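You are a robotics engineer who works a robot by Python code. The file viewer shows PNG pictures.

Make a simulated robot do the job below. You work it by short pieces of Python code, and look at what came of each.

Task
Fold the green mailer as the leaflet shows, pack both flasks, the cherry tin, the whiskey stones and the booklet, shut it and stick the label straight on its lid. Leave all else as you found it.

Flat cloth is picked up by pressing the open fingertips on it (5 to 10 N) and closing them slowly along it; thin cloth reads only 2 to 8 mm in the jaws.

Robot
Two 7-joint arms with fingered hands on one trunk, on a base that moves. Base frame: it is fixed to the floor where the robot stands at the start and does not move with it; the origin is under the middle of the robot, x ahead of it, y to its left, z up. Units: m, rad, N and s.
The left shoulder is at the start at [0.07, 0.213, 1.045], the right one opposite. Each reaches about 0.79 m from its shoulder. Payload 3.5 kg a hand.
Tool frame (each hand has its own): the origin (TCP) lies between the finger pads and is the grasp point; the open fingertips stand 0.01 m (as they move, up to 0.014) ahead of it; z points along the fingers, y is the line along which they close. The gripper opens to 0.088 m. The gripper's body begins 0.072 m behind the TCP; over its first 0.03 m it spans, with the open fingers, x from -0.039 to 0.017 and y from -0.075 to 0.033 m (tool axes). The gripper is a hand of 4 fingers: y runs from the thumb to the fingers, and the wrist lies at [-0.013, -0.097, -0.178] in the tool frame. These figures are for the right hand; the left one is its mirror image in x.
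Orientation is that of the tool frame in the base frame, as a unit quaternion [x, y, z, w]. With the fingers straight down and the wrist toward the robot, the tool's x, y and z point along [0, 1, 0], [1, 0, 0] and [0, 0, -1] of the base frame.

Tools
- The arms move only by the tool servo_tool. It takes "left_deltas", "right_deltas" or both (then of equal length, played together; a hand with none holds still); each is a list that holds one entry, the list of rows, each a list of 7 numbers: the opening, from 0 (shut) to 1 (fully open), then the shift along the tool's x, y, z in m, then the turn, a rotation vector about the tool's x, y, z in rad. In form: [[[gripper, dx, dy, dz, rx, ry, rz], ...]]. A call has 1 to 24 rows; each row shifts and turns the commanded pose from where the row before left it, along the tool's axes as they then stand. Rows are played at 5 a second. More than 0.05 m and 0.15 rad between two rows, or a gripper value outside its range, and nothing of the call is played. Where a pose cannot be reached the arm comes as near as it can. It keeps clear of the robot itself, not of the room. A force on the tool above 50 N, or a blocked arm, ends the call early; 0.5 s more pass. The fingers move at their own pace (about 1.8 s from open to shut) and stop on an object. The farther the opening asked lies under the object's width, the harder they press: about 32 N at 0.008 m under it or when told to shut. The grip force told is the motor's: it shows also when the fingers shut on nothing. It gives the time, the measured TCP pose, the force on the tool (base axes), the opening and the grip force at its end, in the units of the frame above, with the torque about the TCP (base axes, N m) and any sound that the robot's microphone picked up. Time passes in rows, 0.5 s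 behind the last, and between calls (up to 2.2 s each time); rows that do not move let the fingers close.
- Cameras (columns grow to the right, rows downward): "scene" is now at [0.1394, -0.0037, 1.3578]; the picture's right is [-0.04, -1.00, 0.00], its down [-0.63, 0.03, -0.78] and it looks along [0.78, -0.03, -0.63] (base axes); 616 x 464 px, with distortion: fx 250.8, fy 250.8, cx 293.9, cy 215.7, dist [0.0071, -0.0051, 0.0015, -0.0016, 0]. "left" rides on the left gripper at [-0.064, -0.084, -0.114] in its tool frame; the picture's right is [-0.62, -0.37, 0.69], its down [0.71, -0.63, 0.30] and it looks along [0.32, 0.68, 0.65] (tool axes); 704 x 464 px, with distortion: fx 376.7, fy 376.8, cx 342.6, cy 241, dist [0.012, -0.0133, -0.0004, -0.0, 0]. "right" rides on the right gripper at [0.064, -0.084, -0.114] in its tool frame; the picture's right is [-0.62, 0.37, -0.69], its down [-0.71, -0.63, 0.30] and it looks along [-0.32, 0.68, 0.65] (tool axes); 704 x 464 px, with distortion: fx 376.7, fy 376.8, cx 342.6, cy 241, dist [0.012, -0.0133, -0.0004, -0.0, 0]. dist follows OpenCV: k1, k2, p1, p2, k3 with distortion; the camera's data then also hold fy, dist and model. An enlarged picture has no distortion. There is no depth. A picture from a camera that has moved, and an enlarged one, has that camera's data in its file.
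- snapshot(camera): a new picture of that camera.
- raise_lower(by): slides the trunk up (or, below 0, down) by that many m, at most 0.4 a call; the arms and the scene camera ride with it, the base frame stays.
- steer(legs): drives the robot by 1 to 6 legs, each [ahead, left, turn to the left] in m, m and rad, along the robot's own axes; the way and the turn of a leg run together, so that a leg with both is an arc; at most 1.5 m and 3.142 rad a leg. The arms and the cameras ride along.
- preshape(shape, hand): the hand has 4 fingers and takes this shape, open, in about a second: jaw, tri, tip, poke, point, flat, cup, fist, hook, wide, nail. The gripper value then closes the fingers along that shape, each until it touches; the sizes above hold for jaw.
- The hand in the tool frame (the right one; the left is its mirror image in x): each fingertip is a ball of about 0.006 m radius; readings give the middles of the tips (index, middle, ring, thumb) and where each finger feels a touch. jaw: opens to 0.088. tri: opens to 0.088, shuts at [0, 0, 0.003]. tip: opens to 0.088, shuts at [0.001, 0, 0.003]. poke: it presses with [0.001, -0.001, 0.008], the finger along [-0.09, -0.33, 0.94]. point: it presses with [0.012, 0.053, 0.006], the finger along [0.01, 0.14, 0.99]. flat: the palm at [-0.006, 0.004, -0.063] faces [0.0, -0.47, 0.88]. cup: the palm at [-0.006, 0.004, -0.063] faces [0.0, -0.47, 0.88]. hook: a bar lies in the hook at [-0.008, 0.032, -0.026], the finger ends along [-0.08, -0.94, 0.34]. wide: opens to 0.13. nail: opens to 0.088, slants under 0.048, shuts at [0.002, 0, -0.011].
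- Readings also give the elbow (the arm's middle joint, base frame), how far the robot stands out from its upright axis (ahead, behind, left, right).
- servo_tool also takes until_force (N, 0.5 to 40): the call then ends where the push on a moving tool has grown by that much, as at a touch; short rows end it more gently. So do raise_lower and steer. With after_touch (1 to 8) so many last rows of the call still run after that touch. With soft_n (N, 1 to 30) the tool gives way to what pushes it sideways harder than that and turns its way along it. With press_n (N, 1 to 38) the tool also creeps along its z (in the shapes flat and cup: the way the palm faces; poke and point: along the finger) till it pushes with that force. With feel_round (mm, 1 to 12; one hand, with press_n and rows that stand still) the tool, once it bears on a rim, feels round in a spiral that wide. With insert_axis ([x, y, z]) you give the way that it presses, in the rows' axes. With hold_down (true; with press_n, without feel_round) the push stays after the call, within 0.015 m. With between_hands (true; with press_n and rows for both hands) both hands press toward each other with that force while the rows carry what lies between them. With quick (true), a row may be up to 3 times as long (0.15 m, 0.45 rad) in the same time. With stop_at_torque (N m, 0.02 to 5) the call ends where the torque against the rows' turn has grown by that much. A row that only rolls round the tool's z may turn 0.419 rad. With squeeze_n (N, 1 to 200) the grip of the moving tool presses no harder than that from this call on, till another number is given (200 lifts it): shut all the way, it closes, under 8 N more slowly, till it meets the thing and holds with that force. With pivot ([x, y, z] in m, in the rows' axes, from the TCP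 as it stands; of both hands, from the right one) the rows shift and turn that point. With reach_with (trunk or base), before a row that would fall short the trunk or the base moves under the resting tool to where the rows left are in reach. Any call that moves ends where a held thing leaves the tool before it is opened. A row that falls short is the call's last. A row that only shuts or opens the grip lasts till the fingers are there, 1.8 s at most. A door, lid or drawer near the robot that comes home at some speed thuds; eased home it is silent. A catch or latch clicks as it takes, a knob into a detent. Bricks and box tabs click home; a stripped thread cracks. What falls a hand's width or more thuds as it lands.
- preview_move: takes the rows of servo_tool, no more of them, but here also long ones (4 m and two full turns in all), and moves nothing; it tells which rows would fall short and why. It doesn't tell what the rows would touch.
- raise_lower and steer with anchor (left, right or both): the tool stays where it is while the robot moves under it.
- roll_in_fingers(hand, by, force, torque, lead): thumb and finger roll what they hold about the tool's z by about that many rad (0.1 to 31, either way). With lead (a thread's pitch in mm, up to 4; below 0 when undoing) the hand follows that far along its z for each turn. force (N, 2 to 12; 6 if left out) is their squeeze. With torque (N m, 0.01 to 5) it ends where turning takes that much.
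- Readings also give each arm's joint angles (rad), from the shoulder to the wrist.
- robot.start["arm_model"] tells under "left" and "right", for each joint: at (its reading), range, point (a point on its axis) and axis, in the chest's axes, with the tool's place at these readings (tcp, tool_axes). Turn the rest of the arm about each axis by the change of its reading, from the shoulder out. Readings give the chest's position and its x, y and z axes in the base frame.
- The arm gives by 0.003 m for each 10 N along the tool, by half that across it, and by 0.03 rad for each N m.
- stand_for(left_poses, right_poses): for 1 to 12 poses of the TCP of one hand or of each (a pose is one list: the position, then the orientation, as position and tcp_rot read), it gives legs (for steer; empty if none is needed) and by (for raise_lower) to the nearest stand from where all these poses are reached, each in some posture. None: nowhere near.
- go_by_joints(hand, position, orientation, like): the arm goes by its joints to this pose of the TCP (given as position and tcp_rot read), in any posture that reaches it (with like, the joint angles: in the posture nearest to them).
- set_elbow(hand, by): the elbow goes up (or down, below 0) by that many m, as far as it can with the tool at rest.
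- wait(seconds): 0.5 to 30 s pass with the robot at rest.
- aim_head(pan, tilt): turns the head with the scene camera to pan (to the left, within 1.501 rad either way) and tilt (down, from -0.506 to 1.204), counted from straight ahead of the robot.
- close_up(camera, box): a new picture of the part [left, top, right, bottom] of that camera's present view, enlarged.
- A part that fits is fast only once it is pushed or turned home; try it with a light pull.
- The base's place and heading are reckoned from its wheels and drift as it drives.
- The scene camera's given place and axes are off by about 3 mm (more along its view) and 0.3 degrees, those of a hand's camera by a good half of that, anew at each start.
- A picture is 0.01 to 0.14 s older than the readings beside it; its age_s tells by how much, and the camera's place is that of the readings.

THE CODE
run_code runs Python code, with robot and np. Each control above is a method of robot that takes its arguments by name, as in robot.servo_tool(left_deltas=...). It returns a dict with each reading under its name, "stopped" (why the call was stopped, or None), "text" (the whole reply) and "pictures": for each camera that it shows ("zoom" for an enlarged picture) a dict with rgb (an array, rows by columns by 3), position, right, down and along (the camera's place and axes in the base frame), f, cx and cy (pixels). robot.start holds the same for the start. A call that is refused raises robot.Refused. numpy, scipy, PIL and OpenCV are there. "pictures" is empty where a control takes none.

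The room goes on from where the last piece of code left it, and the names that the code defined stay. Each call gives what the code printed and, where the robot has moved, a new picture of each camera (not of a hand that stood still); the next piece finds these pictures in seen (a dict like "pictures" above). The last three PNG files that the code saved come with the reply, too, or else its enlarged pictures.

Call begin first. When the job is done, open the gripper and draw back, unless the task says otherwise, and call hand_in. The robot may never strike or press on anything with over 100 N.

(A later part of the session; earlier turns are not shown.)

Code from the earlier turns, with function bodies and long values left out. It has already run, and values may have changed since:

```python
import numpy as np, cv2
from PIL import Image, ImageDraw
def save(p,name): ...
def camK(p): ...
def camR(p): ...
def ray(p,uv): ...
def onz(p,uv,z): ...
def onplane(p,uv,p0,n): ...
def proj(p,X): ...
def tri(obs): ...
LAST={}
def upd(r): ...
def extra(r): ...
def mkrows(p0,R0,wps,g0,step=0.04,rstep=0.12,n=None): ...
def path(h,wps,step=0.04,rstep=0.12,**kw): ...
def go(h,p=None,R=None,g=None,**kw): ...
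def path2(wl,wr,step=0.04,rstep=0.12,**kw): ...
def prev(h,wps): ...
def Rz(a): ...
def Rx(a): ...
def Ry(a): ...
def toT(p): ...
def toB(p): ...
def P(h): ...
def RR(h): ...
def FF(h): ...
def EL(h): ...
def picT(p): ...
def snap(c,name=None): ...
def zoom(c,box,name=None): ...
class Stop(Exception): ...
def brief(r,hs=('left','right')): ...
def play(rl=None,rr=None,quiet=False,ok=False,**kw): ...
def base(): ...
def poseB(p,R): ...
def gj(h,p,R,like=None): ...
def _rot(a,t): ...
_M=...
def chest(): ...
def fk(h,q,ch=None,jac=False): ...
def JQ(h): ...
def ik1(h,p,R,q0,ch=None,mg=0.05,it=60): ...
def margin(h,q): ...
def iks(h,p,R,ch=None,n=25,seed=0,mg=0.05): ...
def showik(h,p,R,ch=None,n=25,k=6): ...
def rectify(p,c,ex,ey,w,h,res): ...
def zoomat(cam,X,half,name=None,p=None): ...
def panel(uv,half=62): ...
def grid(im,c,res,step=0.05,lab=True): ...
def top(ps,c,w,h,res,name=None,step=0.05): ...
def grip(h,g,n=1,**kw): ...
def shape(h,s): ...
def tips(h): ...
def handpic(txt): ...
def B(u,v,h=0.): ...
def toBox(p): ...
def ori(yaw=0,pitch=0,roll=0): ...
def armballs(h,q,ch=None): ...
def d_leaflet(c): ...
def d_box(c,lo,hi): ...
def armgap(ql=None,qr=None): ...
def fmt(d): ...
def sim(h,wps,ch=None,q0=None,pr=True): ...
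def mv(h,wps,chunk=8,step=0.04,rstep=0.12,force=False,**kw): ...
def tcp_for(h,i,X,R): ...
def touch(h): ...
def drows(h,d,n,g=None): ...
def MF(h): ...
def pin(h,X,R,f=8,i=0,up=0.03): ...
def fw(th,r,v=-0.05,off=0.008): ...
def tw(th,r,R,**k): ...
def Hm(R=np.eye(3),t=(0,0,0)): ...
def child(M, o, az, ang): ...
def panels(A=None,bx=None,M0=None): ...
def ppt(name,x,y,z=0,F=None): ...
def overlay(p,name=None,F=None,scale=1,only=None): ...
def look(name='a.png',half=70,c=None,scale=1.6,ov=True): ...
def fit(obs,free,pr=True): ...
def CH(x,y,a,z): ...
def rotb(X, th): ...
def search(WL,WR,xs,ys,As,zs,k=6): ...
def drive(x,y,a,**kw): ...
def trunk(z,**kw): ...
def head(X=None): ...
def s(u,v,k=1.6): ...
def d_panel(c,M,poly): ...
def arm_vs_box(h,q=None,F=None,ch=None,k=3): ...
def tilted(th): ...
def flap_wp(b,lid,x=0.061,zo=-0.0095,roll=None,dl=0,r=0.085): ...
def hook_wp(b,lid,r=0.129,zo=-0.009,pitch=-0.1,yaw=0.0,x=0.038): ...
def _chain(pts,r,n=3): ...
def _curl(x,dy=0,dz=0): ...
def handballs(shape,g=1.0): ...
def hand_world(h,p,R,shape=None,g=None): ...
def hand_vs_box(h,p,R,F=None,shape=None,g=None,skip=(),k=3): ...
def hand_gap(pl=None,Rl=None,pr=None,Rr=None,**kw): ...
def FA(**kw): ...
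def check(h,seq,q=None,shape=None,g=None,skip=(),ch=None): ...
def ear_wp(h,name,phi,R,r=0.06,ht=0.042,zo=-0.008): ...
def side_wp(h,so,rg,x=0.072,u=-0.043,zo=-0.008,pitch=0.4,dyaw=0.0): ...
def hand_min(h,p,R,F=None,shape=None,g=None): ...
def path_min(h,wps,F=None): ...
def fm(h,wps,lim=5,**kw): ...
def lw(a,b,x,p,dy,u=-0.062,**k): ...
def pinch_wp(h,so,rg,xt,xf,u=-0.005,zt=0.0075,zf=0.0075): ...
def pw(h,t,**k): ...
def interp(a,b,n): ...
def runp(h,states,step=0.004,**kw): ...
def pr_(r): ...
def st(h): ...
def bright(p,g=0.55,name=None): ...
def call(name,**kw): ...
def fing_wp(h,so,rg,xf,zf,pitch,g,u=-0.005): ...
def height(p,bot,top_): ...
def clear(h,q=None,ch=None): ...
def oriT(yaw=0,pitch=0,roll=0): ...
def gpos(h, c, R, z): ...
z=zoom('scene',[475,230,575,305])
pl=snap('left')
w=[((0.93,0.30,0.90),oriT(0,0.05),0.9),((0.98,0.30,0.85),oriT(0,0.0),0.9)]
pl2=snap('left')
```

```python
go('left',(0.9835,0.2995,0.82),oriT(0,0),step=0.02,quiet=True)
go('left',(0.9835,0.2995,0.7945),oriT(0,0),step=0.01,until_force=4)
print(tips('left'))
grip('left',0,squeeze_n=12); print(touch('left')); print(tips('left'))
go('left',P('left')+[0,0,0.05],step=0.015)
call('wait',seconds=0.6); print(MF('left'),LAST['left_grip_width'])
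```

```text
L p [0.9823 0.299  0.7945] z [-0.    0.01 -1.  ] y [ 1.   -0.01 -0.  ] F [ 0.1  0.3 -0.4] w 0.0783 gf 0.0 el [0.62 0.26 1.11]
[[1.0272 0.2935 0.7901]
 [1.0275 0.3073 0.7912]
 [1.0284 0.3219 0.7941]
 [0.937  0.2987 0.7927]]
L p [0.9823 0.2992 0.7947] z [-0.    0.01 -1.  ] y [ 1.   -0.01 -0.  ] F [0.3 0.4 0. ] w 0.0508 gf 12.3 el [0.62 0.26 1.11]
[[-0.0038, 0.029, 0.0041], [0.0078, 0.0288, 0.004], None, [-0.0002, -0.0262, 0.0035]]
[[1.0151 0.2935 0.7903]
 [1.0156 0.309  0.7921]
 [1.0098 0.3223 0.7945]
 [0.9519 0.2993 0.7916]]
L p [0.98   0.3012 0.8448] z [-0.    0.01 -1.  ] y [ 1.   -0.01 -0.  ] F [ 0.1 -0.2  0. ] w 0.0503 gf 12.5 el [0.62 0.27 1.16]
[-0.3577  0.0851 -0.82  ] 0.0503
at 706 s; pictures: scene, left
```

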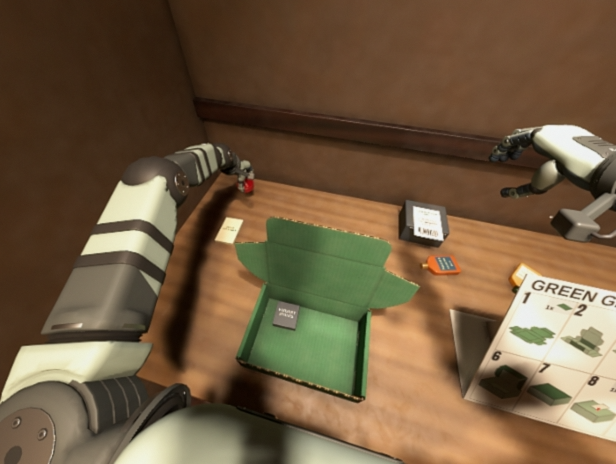

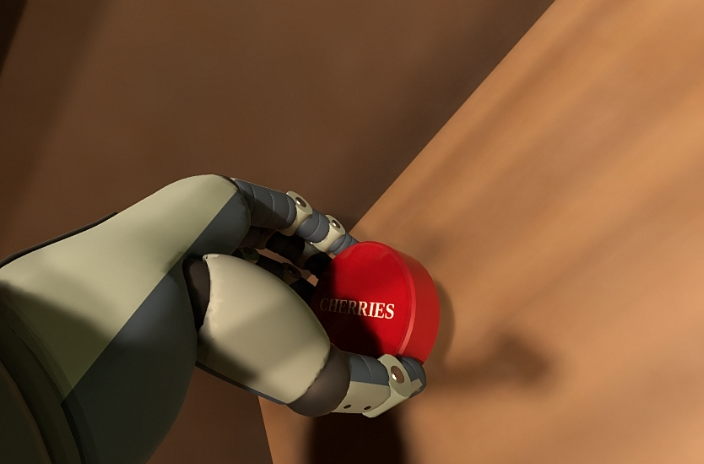

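```python
fm('left',[((0.96,0.30,0.89),oriT(0,0),None),((0.80,0.295,0.96),oriT(0,0.05),None)])
head([0.85,-0.4,0.8])
ps=snap('scene'); z=zoomat('scene',[0.87,-0.42,0.8],60,p=ps)
Image.fromarray(z['rgb']).resize((1232,924),Image.BICUBIC).save('a.png')
top(z,[0.87,-0.42,0.799],0.44,0.36,0.0005,'b.png',step=0.02)
```

```text
L p [0.799  0.2926 0.9604] z [ 0.06 -0.   -1.  ] y [1.   0.01 0.06] F [-0.1  0.3 -0.5] w 0.0511 gf 11.6 el [0.49 0.31 1.35]
   q [ 2.68  0.42 -0.14  1.97  0.03  0.04 -0.42] 
   min dl-C:97 C/Itip:447
at 710 s; pictures: scene, left, a.png, b.png
```

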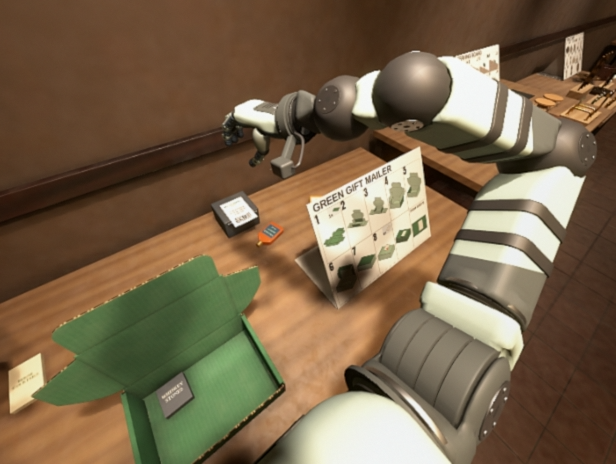

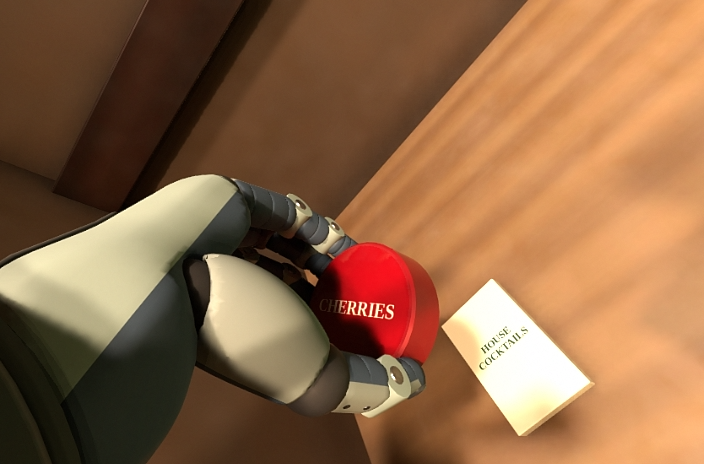

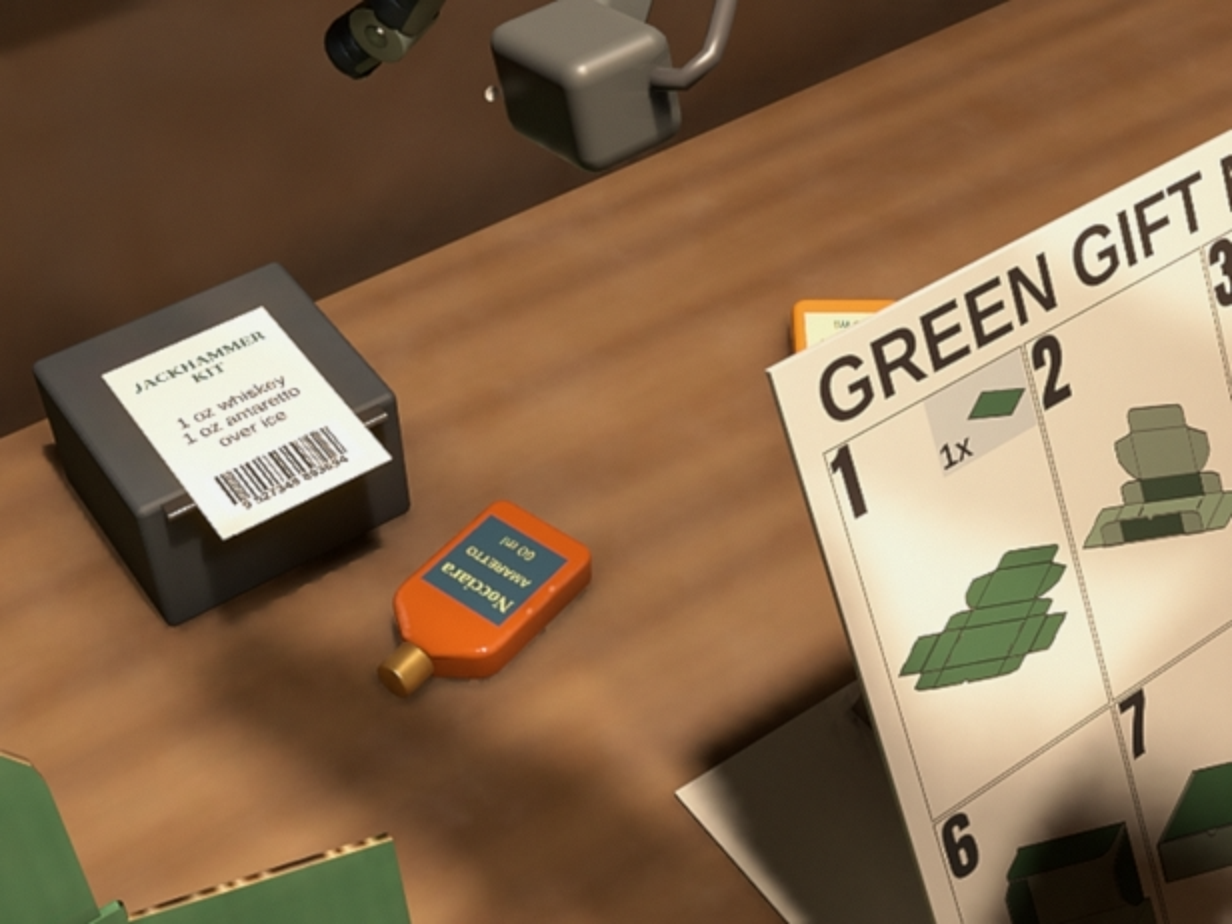

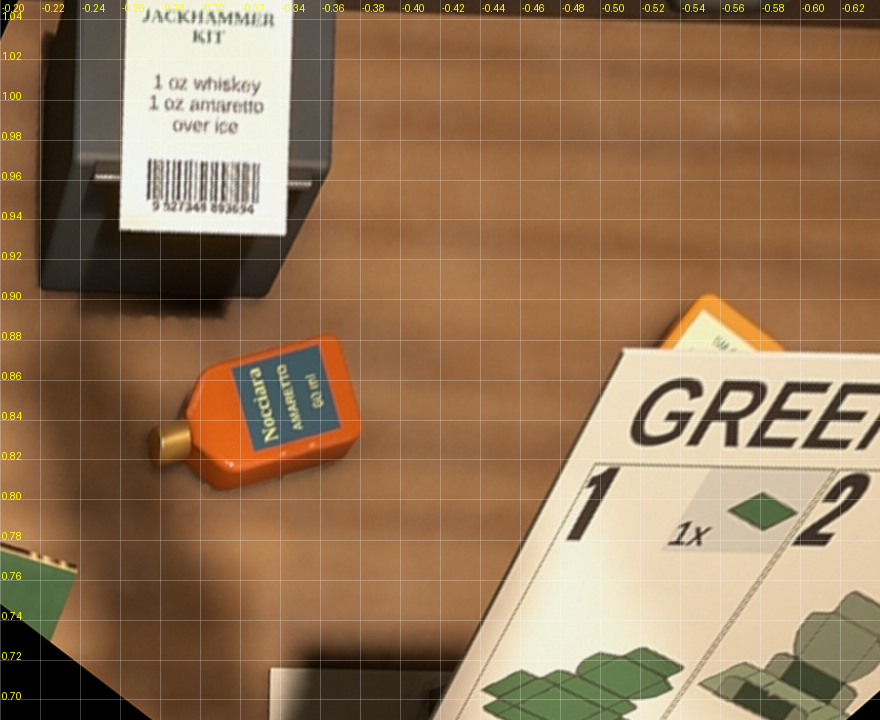

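```python
drive(0.02,-0.03,0)
head()
z=look('a.png',half=60)
top(z,[0.56,0.0,0.803],0.32,0.24,0.0004,'b.png',step=0.02)
brief(LAST)
```

```text
base [ 0.0207 -0.0304 -0.016 ] None []
L p [0.559  0.2905 0.9607] z [ 0.05 -0.01 -1.  ] y [ 1.   -0.    0.05] F [ 0.3 -1.2 -0.8] w 0.0511 gf 12.3 el [0.24 0.3  1.35]
R p [ 0.4918 -0.2379  1.1931] z [ 0.46  0.14 -0.87] y [0.84 0.26 0.48] F [ 0.9 -0.1  0.6] w 0.0383 gf 0.0 el [ 0.16 -0.5   1.25]
at 713 s; pictures: scene, right, left, a.png, b.png
```

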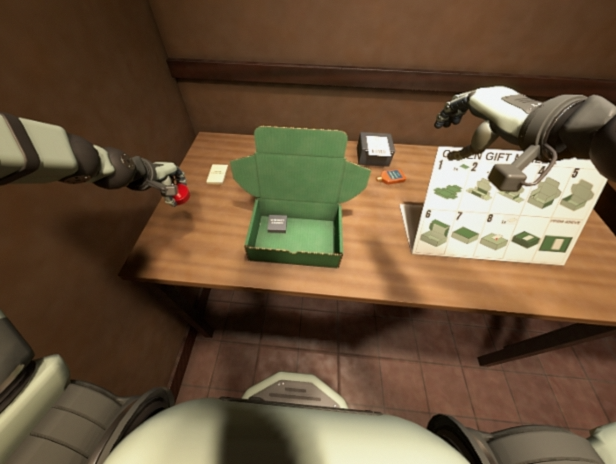

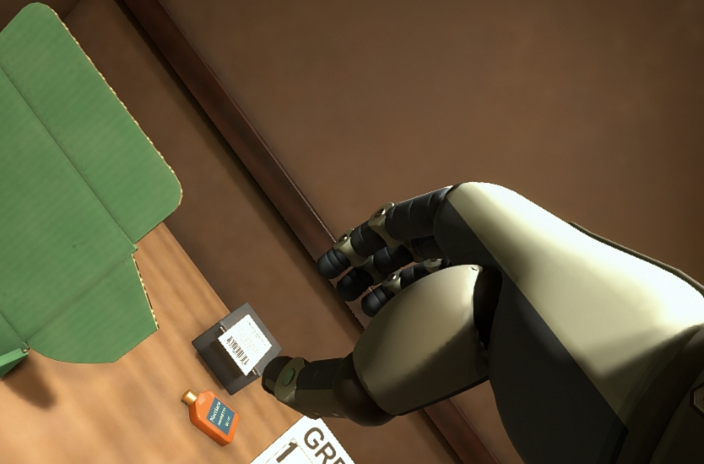

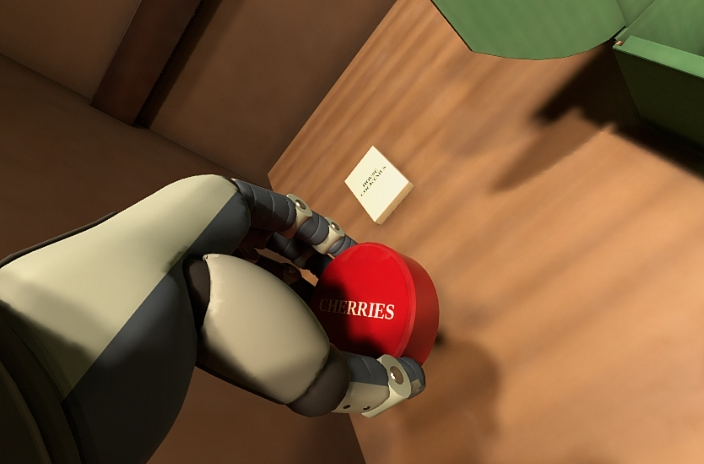

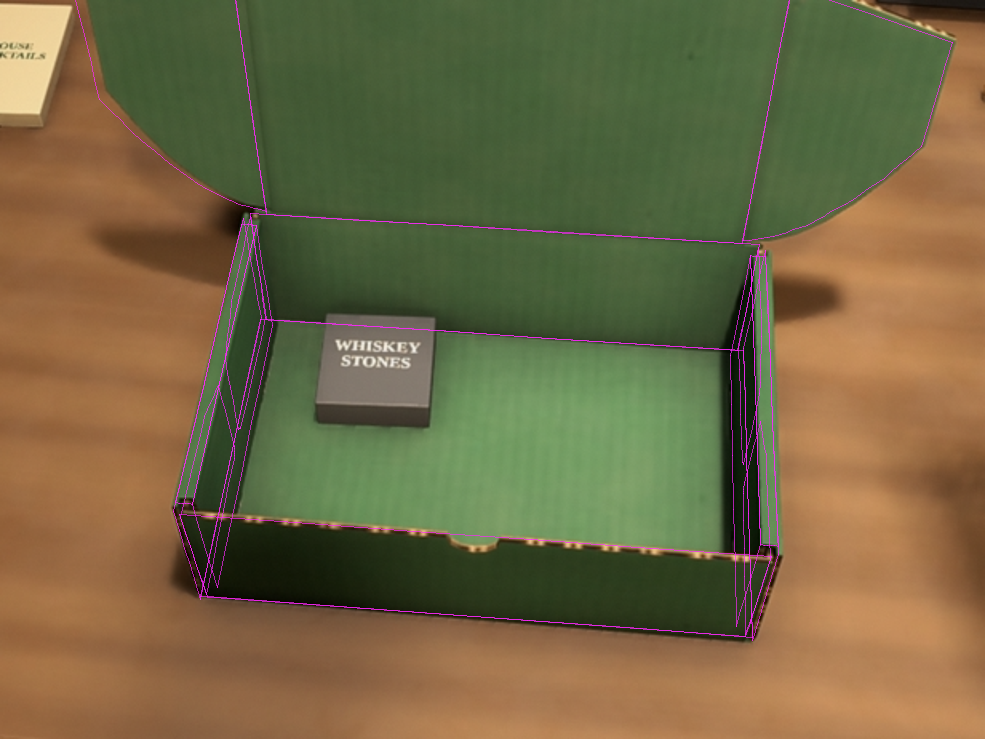

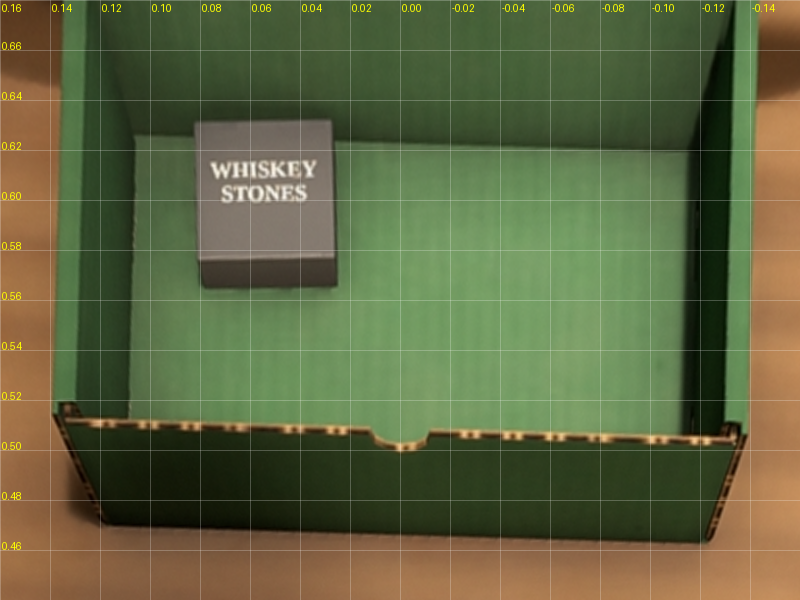

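```python
GOODS={'stones':(np.array([0.044,0.059,0.0]),np.array([0.027,0.027,0.02]))}
def hand_vs_goods(h,p,R,g=None,shape=None):
    best=(9,'')
    for k,(c,r) in hand_world(h,p,R,shape,g).items():
        l=toBox(c)
        for n,(o,e) in GOODS.items():
            d=d_box(l,o-[e[0],e[1],0],o+e)-r
            if d<best[0]: best=(d,n+'-'+k)
    return '%s:%.0f'%(best[1],best[0]*1000)
for yaw in (0,-0.6,-0.9,-1.2,-1.5):
  for u,v in ((-0.014,0.058),(-0.014,0.05)):
    R=ori(yaw); p=B(u,v,0.0145); q,e=ik1('left',p,R,JQ('left'),None,0.02)
    print(yaw,u,v,'e%.0f mg%.2f'%(e*1000,margin('left',q)),fk('left',q)[2][3].round(2),hand_vs_box('left',p,R,g=0.74),hand_vs_goods('left',p,R,0.74),hand_vs_goods('left',p,R,0.58))
```

```text
0 -0.014 0.058 e0 mg0.29 [0.36 0.14 1.25] base-Itip:6 f-T6:22 rl-P10:25 stones-I7:-7 stones-I7:-7
0 -0.014 0.05 e0 mg0.27 [0.36 0.13 1.24] base-Itip:6 f-T6:22 rl-P10:33 stones-I7:-7 stones-I7:-7
-0.6 -0.014 0.058 e0 mg0.53 [0.37 0.21 1.24] base-Itip:6 rl-W0:29 il-W0:29 stones-M7:-7 stones-M7:-7
-0.6 -0.014 0.05 e0 mg0.51 [0.37 0.2  1.24] base-Itip:6 f-T2:29 il-W0:32 stones-M7:-7 stones-M7:-7
-0.9 -0.014 0.058 e0 mg0.58 [0.37 0.23 1.23] base-Itip:6 il-T6:22 efl-T6:26 stones-R8:-7 stones-R8:-7
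-0.9 -0.014 0.05 e0 mg0.57 [0.37 0.22 1.23] base-Itip:6 rl-W0:29 il-W0:29 stones-R8:-7 stones-R8:-7
-1.2 -0.014 0.058 e0 mg0.59 [0.38 0.23 1.21] base-Itip:6 il-T6:16 efl-T6:20 stones-Rtip:-5 stones-R8:-7
-1.2 -0.014 0.05 e0 mg0.58 [0.38 0.22 1.21] base-Itip:6 il-T6:24 rl-W0:27 stones-Rtip:3 stones-Rtip:-3
-1.5 -0.014 0.058 e0 mg0.58 [0.38 0.22 1.2 ] base-Itip:6 il-T6:14 rl-T2:17 stones-Rtip:6 stones-Rtip:0
-1.5 -0.014 0.05 e0 mg0.56 [0.38 0.22 1.2 ] base-Itip:6 il-T6:22 rl-T2:25 stones-Rtip:13 stones-Rtip:7
at 713 s; pictures: none, as the robot has not moved
```

```python
R=ori(-1.5)
w=[((0.53,0.20,0.96),ori(-0.8),None),(B(-0.016,0.055,0.14),R,None),(B(-0.016,0.055,0.045),R,None)]
sim('left',w); fm('left',w)
z=look('a.png',half=50,ov=False); print(toBox(P('left')))
```

```text
left sim err 0.000 mg 0.28 table 0.080 q [ 2.03  0.18  0.18  1.5  -0.46 -0.5  -1.34] el [0.37 0.22 1.22]
L p [0.545  0.0522 0.8271] z [-0.  0. -1.] y [ 0.05 -1.   -0.  ] F [ 0.1 -0.3 -0.4] w 0.0502 gf 12.1 el [0.37 0.22 1.22]
   q [ 2.04  0.16  0.16  1.5  -0.49 -0.49 -1.33] table 0.079
   min base-Itip:35 P00/Itip:315
[-0.0151  0.0553  0.0441]
at 719 s; pictures: scene, left, a.png
```

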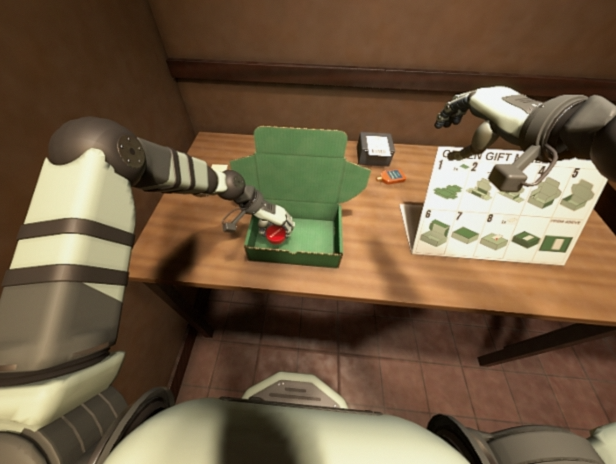

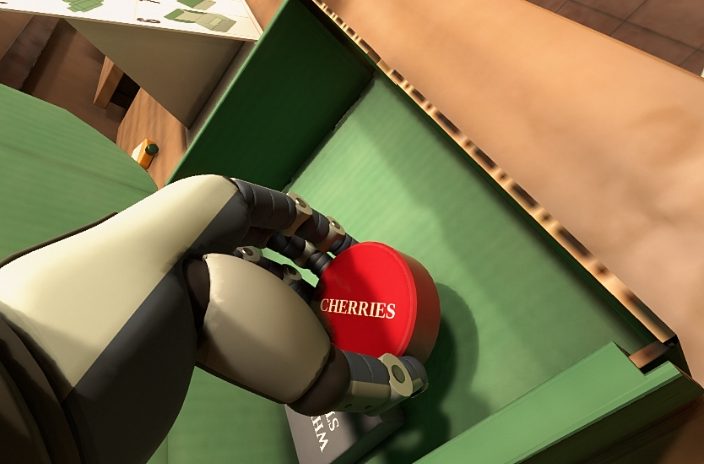

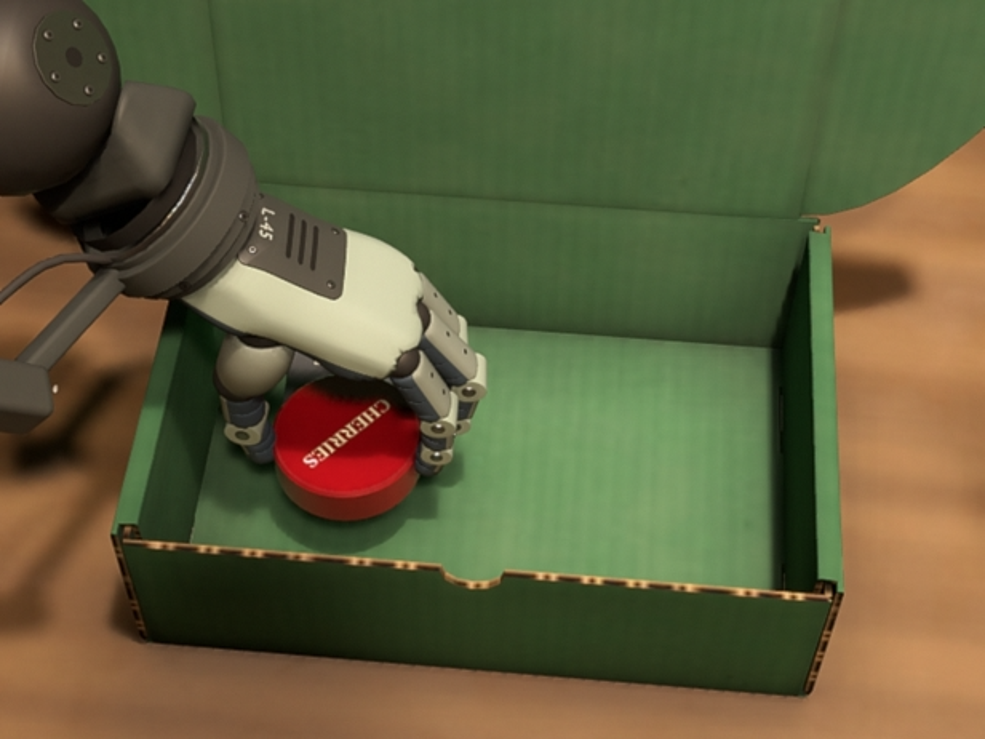

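```python
R=ori(-1.5)
go('left',B(-0.018,0.056,0.024),R,step=0.01,until_force=2.5)
go('left',B(-0.018,0.056,0.011),R,step=0.004,until_force=2.5); print(toBox(P('left')))
if toBox(P('left'))[2]<0.019:
    grip('left',0.76); 
    go('left',P('left')+[0,0,0.03],step=0.015,quiet=True)
    fm('left',[(B(-0.018,0.056,0.13),R,None),((0.50,0.22,0.98),ori(-0.7),None)])
    z=look('a.png',half=50,ov=False); top(z,[0.56,0.0,0.803],0.32,0.24,0.0004,'b.png',step=0.02)
```

```text
L p [0.5407 0.0516 0.8066] z [-0.  0. -1.] y [ 0.05 -1.   -0.  ] F [ 0.2 -0.7 -0.5] w 0.0501 gf 12.4 el [0.38 0.22 1.21]
L p [0.542  0.0533 0.7976] z [ 0.01  0.   -1.  ] y [ 0.06 -1.   -0.  ] F [ 0.4  0.2 -0.5] w 0.0501 gf 12.4 el [0.38 0.22 1.2 ]
  !! stopped in row 4 (left hand): the force on the tool changed by as much as was asked; the commanded pose now lies on the row's line, as far along as the tool got []
[-0.0181  0.0564  0.0146]
L p [0.542  0.0532 0.7976] z [ 0.01 -0.   -1.  ] y [ 0.06 -1.    0.  ] F [-0.6  0.4 -0.2] w 0.0687 gf 0.1 el [0.38 0.22 1.2 ]
L p [0.5032 0.2215 0.9777] z [ 0.  0. -1.] y [ 0.75 -0.66 -0.  ] F [-0.1  0.2 -0.8] w 0.0685 gf 0.1 el [0.22 0.31 1.36]
   q [ 2.77  0.41 -0.21  2.03 -0.3  -0.32 -0.98] 
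   min il-T6:15 P00/Itip:324
at 727 s; pictures: scene, left, a.png, b.png
```

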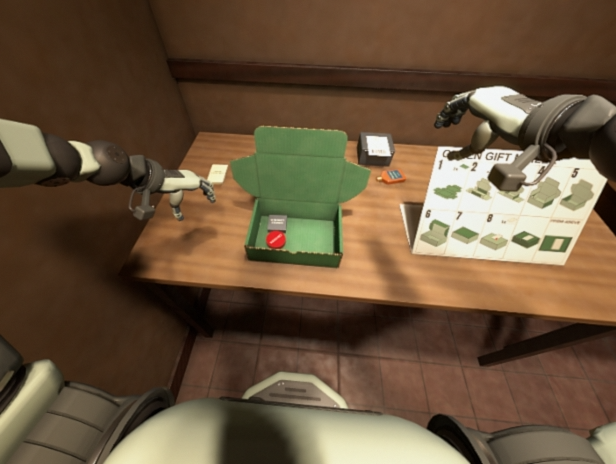

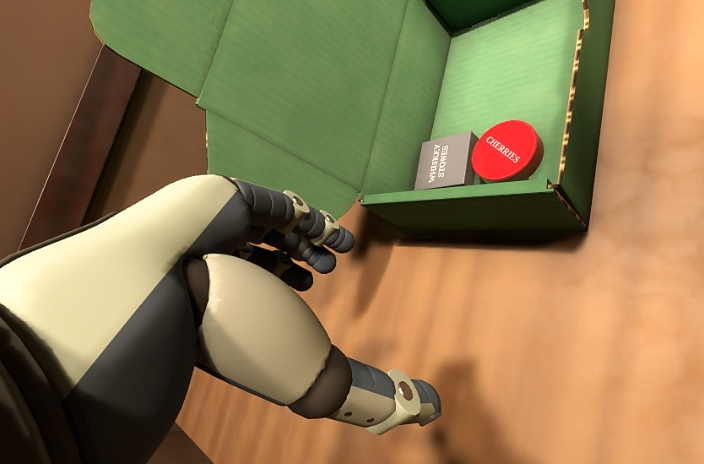

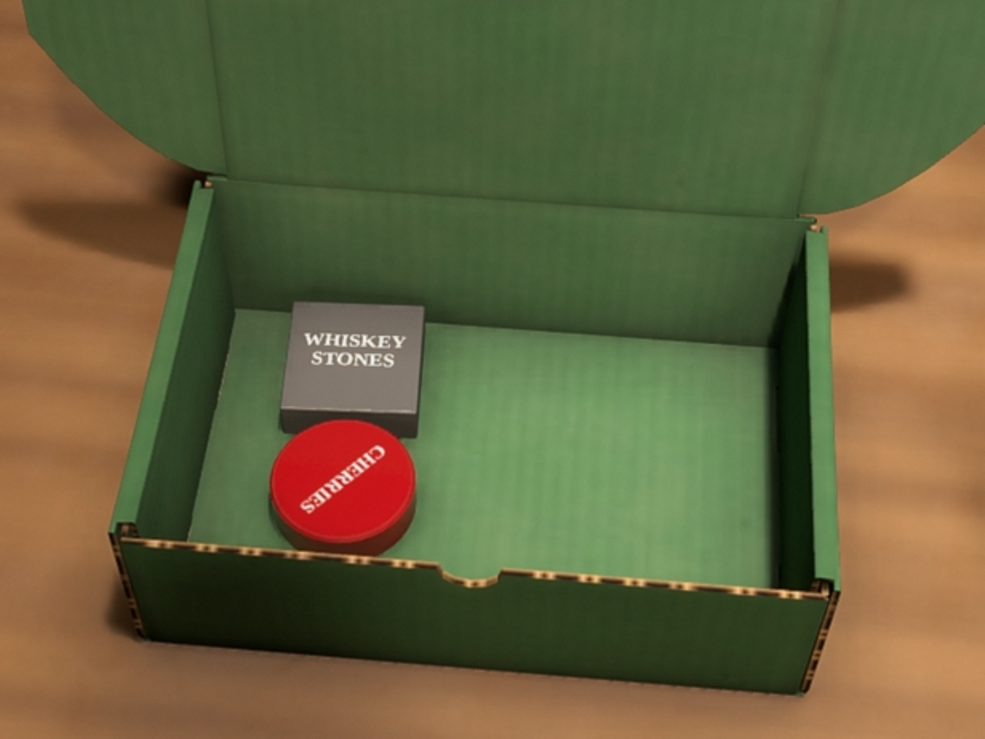

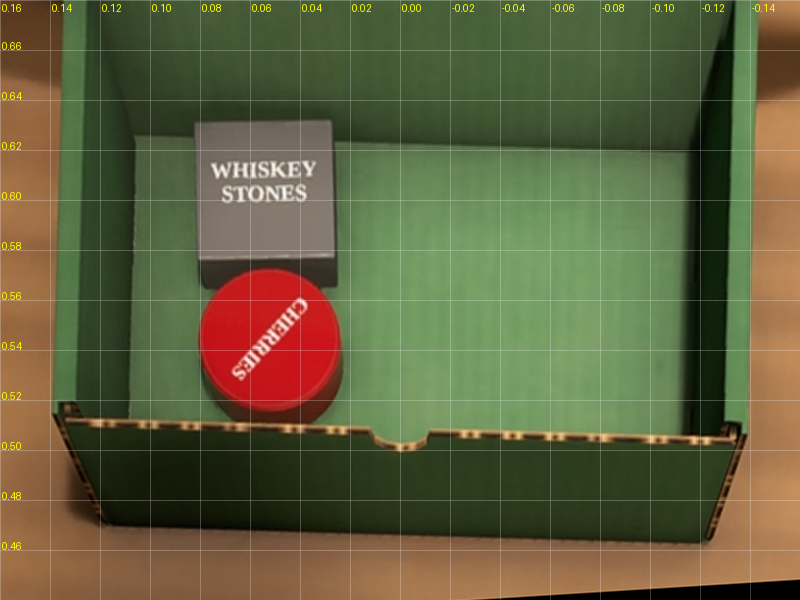

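```python
GOODS['tin']=(np.array([-0.016,0.056,0.0]),np.array([0.0285,0.0285,0.019]))
def best_ik(h,p,R,ch,n=6):
    o=iks(h,p,R,ch,n=n,mg=0.08); r=[]
    for q,mg,el in o: r.append((clear(h,q,ch)['leaf'],mg,q,el))
    return sorted(r,key=lambda t:-t[0])
tg={'whis':((0.865,-0.555,0.7945),0.94),'amar':((0.85,-0.34,0.7945),0.23)}
for bx,by,cz in [(0.33,-0.25,1.26),(0.38,-0.25,1.26),(0.38,-0.25,1.32),(0.38,-0.15,1.26),(0.38,-0.35,1.26),(0.38,-0.25,1.2),(0.38,-0.05,1.26)]:
    ch=CH(bx,by,0,cz)
    for n,(p,yaw) in tg.items():
        for pit,ro in((0,0),(-0.1,0.15)):
            R=oriT(yaw,pit,ro)
            q,e=ik1('right',np.array(p),R,np.array([1.8,0.2,0,1.5,0,0,0]),ch,0.02)
            print(bx,by,cz,n,pit,ro,'e%.0f mg%.2f'%(e*1000,margin('right',q)),q.round(2),'el',fk('right',q,ch)[2][3].round(2),'wr',fk('right',q,ch)[2][5].round(2),'leaf %.3f'%clear('right',q,ch)['leaf'])
print(_M['right']['lo'],_M['right']['hi'])
```

```text
0.33 -0.25 1.26 whis 0 0 e0 mg0.60 [ 1.42  0.41 -0.16  0.87 -0.87 -0.22 -0.95] el [ 0.66 -0.58  1.19] wr [ 0.82 -0.64  0.97] leaf -0.009
0.33 -0.25 1.26 whis -0.1 0.15 e0 mg0.53 [ 1.29  0.45  0.04  0.56 -0.81 -0.6  -0.81] el [ 0.65 -0.59  1.16] wr [ 0.85 -0.64  0.98] leaf -0.012
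0.33 -0.25 1.26 amar 0 0 e0 mg0.25 [ 1.66 -0.15  0.14  1.51  0.06  0.5  -0.1 ] el [ 0.69 -0.42  1.26] wr [ 0.76 -0.37  0.97] leaf -0.004
0.33 -0.25 1.26 amar -0.1 0.15 e0 mg0.36 [ 1.65 -0.04  0.13  1.44 -0.11  0.3  -0.17] el [ 0.7  -0.45  1.25] wr [ 0.78 -0.4   0.98] leaf 0.011
0.38 -0.25 1.26 whis 0 0 e0 mg0.56 [ 1.52  0.4  -0.27  1.19 -0.91 -0.06 -1.11] el [ 0.72 -0.58  1.22] wr [ 0.82 -0.64  0.97] leaf 0.022
0.38 -0.25 1.26 whis -0.1 0.15 e0 mg0.63 [ 1.49  0.42 -0.18  1.03 -0.83 -0.34 -0.96] el [ 0.71 -0.59  1.21] wr [ 0.85 -0.64  0.98] leaf 0.032
0.38 -0.25 1.26 amar 0 0 e0 mg0.25 [ 1.68 -0.15  0.17  1.7   0.1   0.66 -0.07] el [ 0.74 -0.41  1.26] wr [ 0.76 -0.37  0.97] leaf 0.014
0.38 -0.25 1.26 amar -0.1 0.15 e0 mg0.36 [ 1.68 -0.04  0.14  1.65 -0.11  0.47 -0.19] el [ 0.75 -0.45  1.27] wr [ 0.78 -0.4   0.98] leaf 0.030
0.38 -0.25 1.32 whis 0 0 e0 mg0.56 [ 1.26  0.4  -0.19  0.86 -0.91 -0.07 -1.  ] el [ 0.7  -0.58  1.21] wr [ 0.82 -0.64  0.97] leaf 0.013
0.38 -0.25 1.32 whis -0.1 0.15 e0 mg0.58 [ 1.17  0.43 -0.03  0.62 -0.85 -0.42 -0.86] el [ 0.68 -0.59  1.19] wr [ 0.85 -0.64  0.98] leaf 0.014
0.38 -0.25 1.32 amar 0 0 e0 mg0.25 [ 1.47 -0.15  0.13  1.48  0.08  0.65 -0.12] el [ 0.74 -0.41  1.26] wr [ 0.76 -0.37  0.97] leaf 0.012
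0.38 -0.25 1.32 amar -0.1 0.15 e0 mg0.35 [ 1.48 -0.05  0.12  1.43 -0.13  0.45 -0.21] el [ 0.74 -0.44  1.27] wr [ 0.78 -0.4   0.98] leaf 0.028
0.38 -0.15 1.26 whis 0 0 e0 mg0.44 [ 1.3   0.65 -0.13  0.7  -1.03 -0.35 -1.  ] el [ 0.67 -0.54  1.17] wr [ 0.82 -0.64  0.97] leaf -0.018
0.38 -0.15 1.26 whis -0.1 0.15 e0 mg0.39 [ 1.15  0.67  0.23  0.43 -0.88 -0.8  -0.95] el [ 0.65 -0.54  1.14] wr [ 0.85 -0.64  0.98] leaf -0.025
0.38 -0.15 1.26 amar 0 0 e0 mg0.48 [ 1.68  0.08 -0.03  1.74 -0.25  0.66 -0.4 ] el [ 0.74 -0.39  1.27] wr [ 0.76 -0.37  0.97] leaf 0.014
0.38 -0.15 1.26 amar -0.1 0.15 e0 mg0.58 [ 1.68  0.18 -0.02  1.66 -0.36  0.41 -0.44] el [ 0.74 -0.42  1.27] wr [ 0.78 -0.4   0.98] leaf 0.025
0.38 -0.35 1.26 whis 0 0 e0 mg0.59 [ 1.6   0.19 -0.2   1.41 -0.77  0.12 -1.07] el [ 0.74 -0.62  1.24] wr [ 0.82 -0.64  0.97] leaf 0.039
0.38 -0.35 1.26 whis -0.1 0.15 e0 mg0.61 [ 1.58  0.21 -0.14  1.26 -0.7  -0.15 -0.93] el [ 0.74 -0.63  1.24] wr [ 0.85 -0.64  0.98] leaf 0.053
0.38 -0.35 1.26 amar 0 0 e0 mg0.02 [ 1.64 -0.38  0.3   1.53  0.37  0.53  0.16] el [ 0.72 -0.45  1.25] wr [ 0.76 -0.37  0.97] leaf 0.001
0.38 -0.35 1.26 amar -0.1 0.15 e0 mg0.14 [ 1.65 -0.26  0.28  1.51  0.13  0.41  0.04] el [ 0.73 -0.48  1.26] wr [ 0.78 -0.4   0.98] leaf 0.023
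0.38 -0.25 1.2 whis 0 0 e0 mg0.59 [ 1.75  0.4  -0.32  1.42 -0.88 -0.1  -1.18] el [ 0.72 -0.59  1.22] wr [ 0.82 -0.64  0.97] leaf 0.021
0.38 -0.25 1.2 whis -0.1 0.15 e0 mg0.66 [ 1.73  0.42 -0.25  1.27 -0.81 -0.35 -1.02] el [ 0.72 -0.59  1.22] wr [ 0.85 -0.64  0.98] leaf 0.034
0.38 -0.25 1.2 amar 0 0 e0 mg0.25 [ 1.88 -0.16  0.19  1.88  0.12  0.64 -0.03] el [ 0.73 -0.41  1.26] wr [ 0.76 -0.37  0.97] leaf 0.011
0.38 -0.25 1.2 amar -0.1 0.15 e0 mg0.37 [ 1.88 -0.03  0.16  1.82 -0.09  0.45 -0.16] el [ 0.74 -0.45  1.26] wr [ 0.78 -0.4   0.98] leaf 0.027
0.38 -0.05 1.26 whis 0 0 e10 mg0.04 [ 0.92  0.71  1.12  0.08 -0.01 -1.22 -2.  ] el [ 0.63 -0.44  1.1 ] wr [ 0.81 -0.63  0.97] leaf -0.039
0.38 -0.05 1.26 whis -0.1 0.15 e35 mg0.42 [ 1.11  0.84  0.85  0.45  0.01 -1.11 -1.85] el [ 0.63 -0.47  1.15] wr [ 0.82 -0.62  0.98] leaf -0.030
0.38 -0.05 1.26 amar 0 0 e0 mg0.71 [ 1.66  0.3  -0.19  1.65 -0.53  0.53 -0.65] el [ 0.73 -0.36  1.26] wr [ 0.76 -0.37  0.97] leaf 0.002
0.38 -0.05 1.26 amar -0.1 0.15 e0 mg0.79 [ 1.66  0.38 -0.15  1.54 -0.55  0.25 -0.6 ] el [ 0.72 -0.38  1.26] wr [ 0.78 -0.4   0.98] leaf 0.011
[-1.1519 -0.4014 -2.5656  0.0349 -1.4661 -2.0071 -3.002 ] [2.9671 2.5656 2.5656 2.5133 1.4661 2.0071 3.002 ]
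at 727 s; pictures: none, as the robot has not moved
```

```python
for bx,by,a,cz in [(0.34,-0.40,0.5,1.26),(0.34,-0.32,0.5,1.26),(0.34,-0.25,0.5,1.26),(0.34,-0.32,0.3,1.26),(0.34,-0.2,0.3,1.26),(0.34,-0.4,0.7,1.26),(0.34,-0.15,0.5,1.26)]:
    ch=CH(bx,by,a,cz)
    for n,(p,yaw) in tg.items():
        for pit,ro in((0,0.1),(-0.1,0.2)):
            R=oriT(yaw,pit,ro)
            q,e=ik1('right',np.array(p),R,np.array([1.8,0.4,0,1.5,0,0,0]),ch,0.02)
            print(bx,by,a,cz,n,pit,ro,'e%.0f mg%.2f'%(e*1000,margin('right',q)),q.round(2),'el',fk('right',q,ch)[2][3].round(2),'wr',fk('right',q,ch)[2][5].round(2),'leaf %.3f'%clear('right',q,ch)['leaf'])
print(LAST['text'][-1500:])
```

```text
0.34 -0.4 0.5 1.26 whis 0 0.1 e0 mg0.55 [ 1.6   0.7  -0.31  1.53 -0.91  0.13 -1.12] el [ 0.79 -0.62  1.24] wr [ 0.83 -0.65  0.97] leaf 0.065
0.34 -0.4 0.5 1.26 whis -0.1 0.2 e0 mg0.65 [ 1.62  0.7  -0.27  1.45 -0.81 -0.05 -1.  ] el [ 0.79 -0.62  1.24] wr [ 0.86 -0.65  0.97] leaf 0.082
0.34 -0.4 0.5 1.26 amar 0 0.1 e0 mg0.53 [1.66 0.13 0.23 1.74 0.29 0.73 0.23] el [ 0.78 -0.44  1.26] wr [ 0.76 -0.39  0.97] leaf 0.021
0.34 -0.4 0.5 1.26 amar -0.1 0.2 e0 mg0.61 [1.68 0.21 0.18 1.72 0.06 0.6  0.09] el [ 0.79 -0.47  1.26] wr [ 0.78 -0.41  0.97] leaf 0.044
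0.34 -0.32 0.5 1.26 whis 0 0.1 e0 mg0.46 [ 1.53  0.88 -0.33  1.36 -1.   -0.03 -1.15] el [ 0.77 -0.59  1.23] wr [ 0.83 -0.65  0.97] leaf 0.052
0.34 -0.32 0.5 1.26 whis -0.1 0.2 e0 mg0.55 [ 1.55  0.88 -0.29  1.28 -0.91 -0.2  -1.03] el [ 0.77 -0.59  1.23] wr [ 0.86 -0.65  0.97] leaf 0.067
0.34 -0.32 0.5 1.26 amar 0 0.1 e0 mg0.65 [ 1.68  0.31  0.07  1.86 -0.03  0.83 -0.05] el [ 0.79 -0.42  1.26] wr [ 0.76 -0.39  0.97] leaf 0.032
0.34 -0.32 0.5 1.26 amar -0.1 0.2 e0 mg0.69 [ 1.7   0.4   0.03  1.82 -0.2   0.64 -0.17] el [ 0.8  -0.44  1.27] wr [ 0.78 -0.41  0.97] leaf 0.050
0.34 -0.25 0.5 1.26 whis 0 0.1 e0 mg0.40 [ 1.39  1.06 -0.22  1.12 -1.06 -0.2  -1.12] el [ 0.74 -0.57  1.21] wr [ 0.83 -0.65  0.97] leaf 0.032
0.34 -0.25 0.5 1.26 whis -0.1 0.2 e0 mg0.50 [ 1.39  1.05 -0.16  1.04 -0.97 -0.39 -1.02] el [ 0.75 -0.57  1.21] wr [ 0.86 -0.65  0.97] leaf 0.045
0.34 -0.25 0.5 1.26 amar 0 0.1 e0 mg0.62 [ 1.67  0.48 -0.11  1.89 -0.38  0.82 -0.37] el [ 0.8  -0.4   1.26] wr [ 0.76 -0.39  0.97] leaf 0.034
0.34 -0.25 0.5 1.26 amar -0.1 0.2 e0 mg0.68 [ 1.7   0.58 -0.1   1.84 -0.43  0.6  -0.41] el [ 0.8  -0.43  1.26] wr [ 0.78 -0.41  0.97] leaf 0.047
0.34 -0.32 0.3 1.26 whis 0 0.1 e0 mg0.56 [ 1.54  0.65 -0.24  1.29 -0.9  -0.07 -1.07] el [ 0.74 -0.61  1.23] wr [ 0.83 -0.65  0.97] leaf 0.041
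0.34 -0.32 0.3 1.26 whis -0.1 0.2 e0 mg0.64 [ 1.54  0.64 -0.19  1.19 -0.82 -0.26 -0.96] el [ 0.74 -0.61  1.22] wr [ 0.86 -0.65  0.97] leaf 0.053
0.34 -0.32 0.3 1.26 amar 0 0.1 e0 mg0.51 [ 1.67  0.11  0.18  1.72  0.07  0.69 -0.03] el [ 0.76 -0.44  1.26] wr [ 0.76 -0.39  0.97] leaf 0.021
0.34 -0.32 0.3 1.26 amar -0.1 0.2 e0 mg0.59 [ 1.68  0.19  0.15  1.68 -0.09  0.52 -0.11] el [ 0.76 -0.47  1.26] wr [ 0.78 -0.41  0.97] leaf 0.037
0.34 -0.2 0.3 1.26 whis 0 0.1 e0 mg0.42 [ 1.26  0.92 -0.04  0.79 -1.05 -0.38 -0.98] el [ 0.69 -0.56  1.18] wr [ 0.83 -0.65  0.97] leaf -0.000
0.34 -0.2 0.3 1.26 whis -0.1 0.2 e0 mg0.51 [ 1.2   0.92  0.12  0.66 -0.96 -0.63 -0.9 ] el [ 0.69 -0.56  1.17] wr [ 0.86 -0.65  0.97] leaf 0.004
0.34 -0.2 0.3 1.26 amar 0 0.1 e0 mg0.73 [ 1.68  0.4  -0.06  1.78 -0.38  0.68 -0.44] el [ 0.76 -0.41  1.26] wr [ 0.76 -0.39  0.97] leaf 0.020
0.34 -0.2 0.3 1.26 amar -0.1 0.2 e0 mg0.80 [ 1.69  0.46 -0.05  1.72 -0.4   0.46 -0.44] el [ 0.76 -0.43  1.26] wr [ 0.78 -0.41  0.97] leaf 0.032
0.34 -0.4 0.7 1.26 whis 0 0.1 e0 mg0.44 [ 1.57  0.96 -0.39  1.57 -1.02  0.14 -1.21] el [ 0.81 -0.6   1.23] wr [ 0.83 -0.65  0.97] leaf 0.069
0.34 -0.4 0.7 1.26 whis -0.1 0.2 e0 mg0.55 [ 1.61  0.95 -0.37  1.5  -0.91 -0.03 -1.08] el [ 0.81 -0.6   1.24] wr [ 0.86 -0.65  0.97] leaf 0.089
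0.34 -0.4 0.7 1.26 amar 0 0.1 e0 mg0.63 [1.67 0.34 0.13 1.88 0.22 0.86 0.24] el [ 0.81 -0.41  1.26] wr [ 0.76 -0.39  0.97] leaf 0.030
0.34 -0.4 0.7 1.26 amar -0.1 0.2 e0 mg0.65 [ 1.7   0.43  0.06  1.86 -0.06  0.72  0.05] el [ 0.82 -0.44  1.27] wr [ 0.78 -0.41  0.97] leaf 0.053
0.34 -0.15 0.5 1.26 whis 0 0.1 e0 mg0.48 [ 0.41  1.24  1.14  0.52 -0.93 -0.81 -1.15] el [ 0.67 -0.52  1.14] wr [ 0.83 -0.65  0.97] leaf -0.027
0.34 -0.15 0.5 1.26 whis -0.1 0.2 e0 mg0.50 [ 0.54  1.24  1.13  0.54 -0.66 -0.99 -1.28] el [ 0.68 -0.52  1.15] wr [ 0.86 -0.65  0.97] leaf -0.012
0.34 -0.15 0.5 1.26 amar 0 0.1 e0 mg0.69 [ 1.65  0.74 -0.29  1.82 -0.73  0.67 -0.71] el [ 0.79 -0.38  1.25] wr [ 0.76 -0.39  0.97] leaf 0.020
0.34 -0.15 0.5 1.26 amar -0.1 0.2 e0 mg0.76 [ 1.7   0.81 -0.26  1.76 -0.66  0.43 -0.65] el [ 0.78 -0.4   1.26] wr [ 0.78 -0.41  0.97] leaf 0.032
t: 727.4
left_position: [0.8776, -0.0402, 0.9777]
left_tcp_rot: [0.941, 0.338, 0.001, -0.001]
left_contact_force: [-0.1, 0.2, -0.8]
left_moment: [0.01, -0.01, -0.01]
left_grip_width: 0.0685
left_grip_force: 0.1
left_shape: jaw
left_fingertips: [[-0.0049, 0.0394, 0.0043], [0.0086, 0.0392, 0.0034], [0.0246, 0.039, 0.0005], [-0.0003, -0.0396, 0.0031]]
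left_joint angles: [2.77, 0.412, -0.213, 2.033, -0.295, -0.316, -0.979]
left_elbow: [0.6143, 0.0872, 1.3578]
right_position: [0.7958, -0.4938, 1.1941]
right_tcp_rot: [0.636, 0.73, 0.186, 0.165]
right_contact_force: [-0.1, -0.2, 1.6]
right_moment: [0.03, -0.03, 0.01]
right_grip_width: 0.0383
right_grip_force: 0.0
right_shape: jaw
right_fingertips: [[0.0053, 0.0265, 0.0031], [-0.009, 0.0254, 0.0038], [-0.0229, 0.0265, -0.0006], [0.0, -0.0262, 0.0026]]
right_joint angles: [2.702, 1.127, 1.26, 2.22, 1.073, 0.047, -0.663]
right_elbow: [0.428, -0.6978, 1.2487]
left joints allow a turn about the tool's z of: [3.142, -4.538]
trunk travel left (down, up): [-0.682, 0.158]
robot x, y, heading: [0.3617, -0.2136, -0.173]
stands out: [0.538, 0.265, 0.404, 0.536]
chest position: [0.3685, -0.2128, 1.1173]
chest axes: [[0.9854, -0.17, -0.0024], [0.17, 0.9854, 0.0004], [0.0023, -0.0008, 1.0]]
head pan, tilt: [0.077, 0.902]
stops so far: 1
at 727 s; pictures: none, as the robot has not moved
```

```python
for y in (-0.1,-0.2,-0.3,-0.4):
    c=CH(0.02,y,-0.016,1.117)
    print(y,fmt(clear('left',None,c)),arm_vs_box('left',ch=c,k=1),'|',fmt(clear('right',None,c)))
fm('left',[((0.50,0.22,1.07),ori(-0.4,0.25),0.3)])
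drive(0.02,-0.40,base()[2])
trunk(1.26)
drive(base()[0],base()[1],0.5)
brief(LAST); head([0.7,-0.4,0.8])
```

```text
-0.1  dl:0.111(b15) | 
-0.2  tuck:0.104(b15) | 
-0.3  tuck:0.102(b15) | 
-0.4  dr:0.105(b15) | 
L p [0.4962 0.2205 1.069 ] z [ 0.22 -0.1  -0.97] y [ 0.89 -0.39  0.24] F [-0.3 -1.4 -1. ] w 0.0275 gf 0.0 el [0.17 0.22 1.4 ]
   q [ 2.96  0.07 -0.55  2.21 -0.72 -0.08 -0.62] 
   min dl-R3:108 C/C:395
base [ 0.0253 -0.3947 -0.014 ] None []
chest [ 0.0275 -0.3966  1.2595] None
base [ 0.0258 -0.392   0.496 ] None []
L p [0.3172 0.0516 1.2104] z [ 0.24  0.02 -0.97] y [0.97 0.09 0.24] F [-0.1 -0.9 -0.2] w 0.0255 gf 0.0 el [ 0.03 -0.11  1.55]
R p [ 0.535  -0.3513  1.3333] z [ 0.33  0.35 -0.88] y [0.61 0.63 0.48] F [0.4 0.4 0.1] w 0.0383 gf 0.0 el [ 0.37 -0.74  1.39]
at 737 s; pictures: scene, right, left
```

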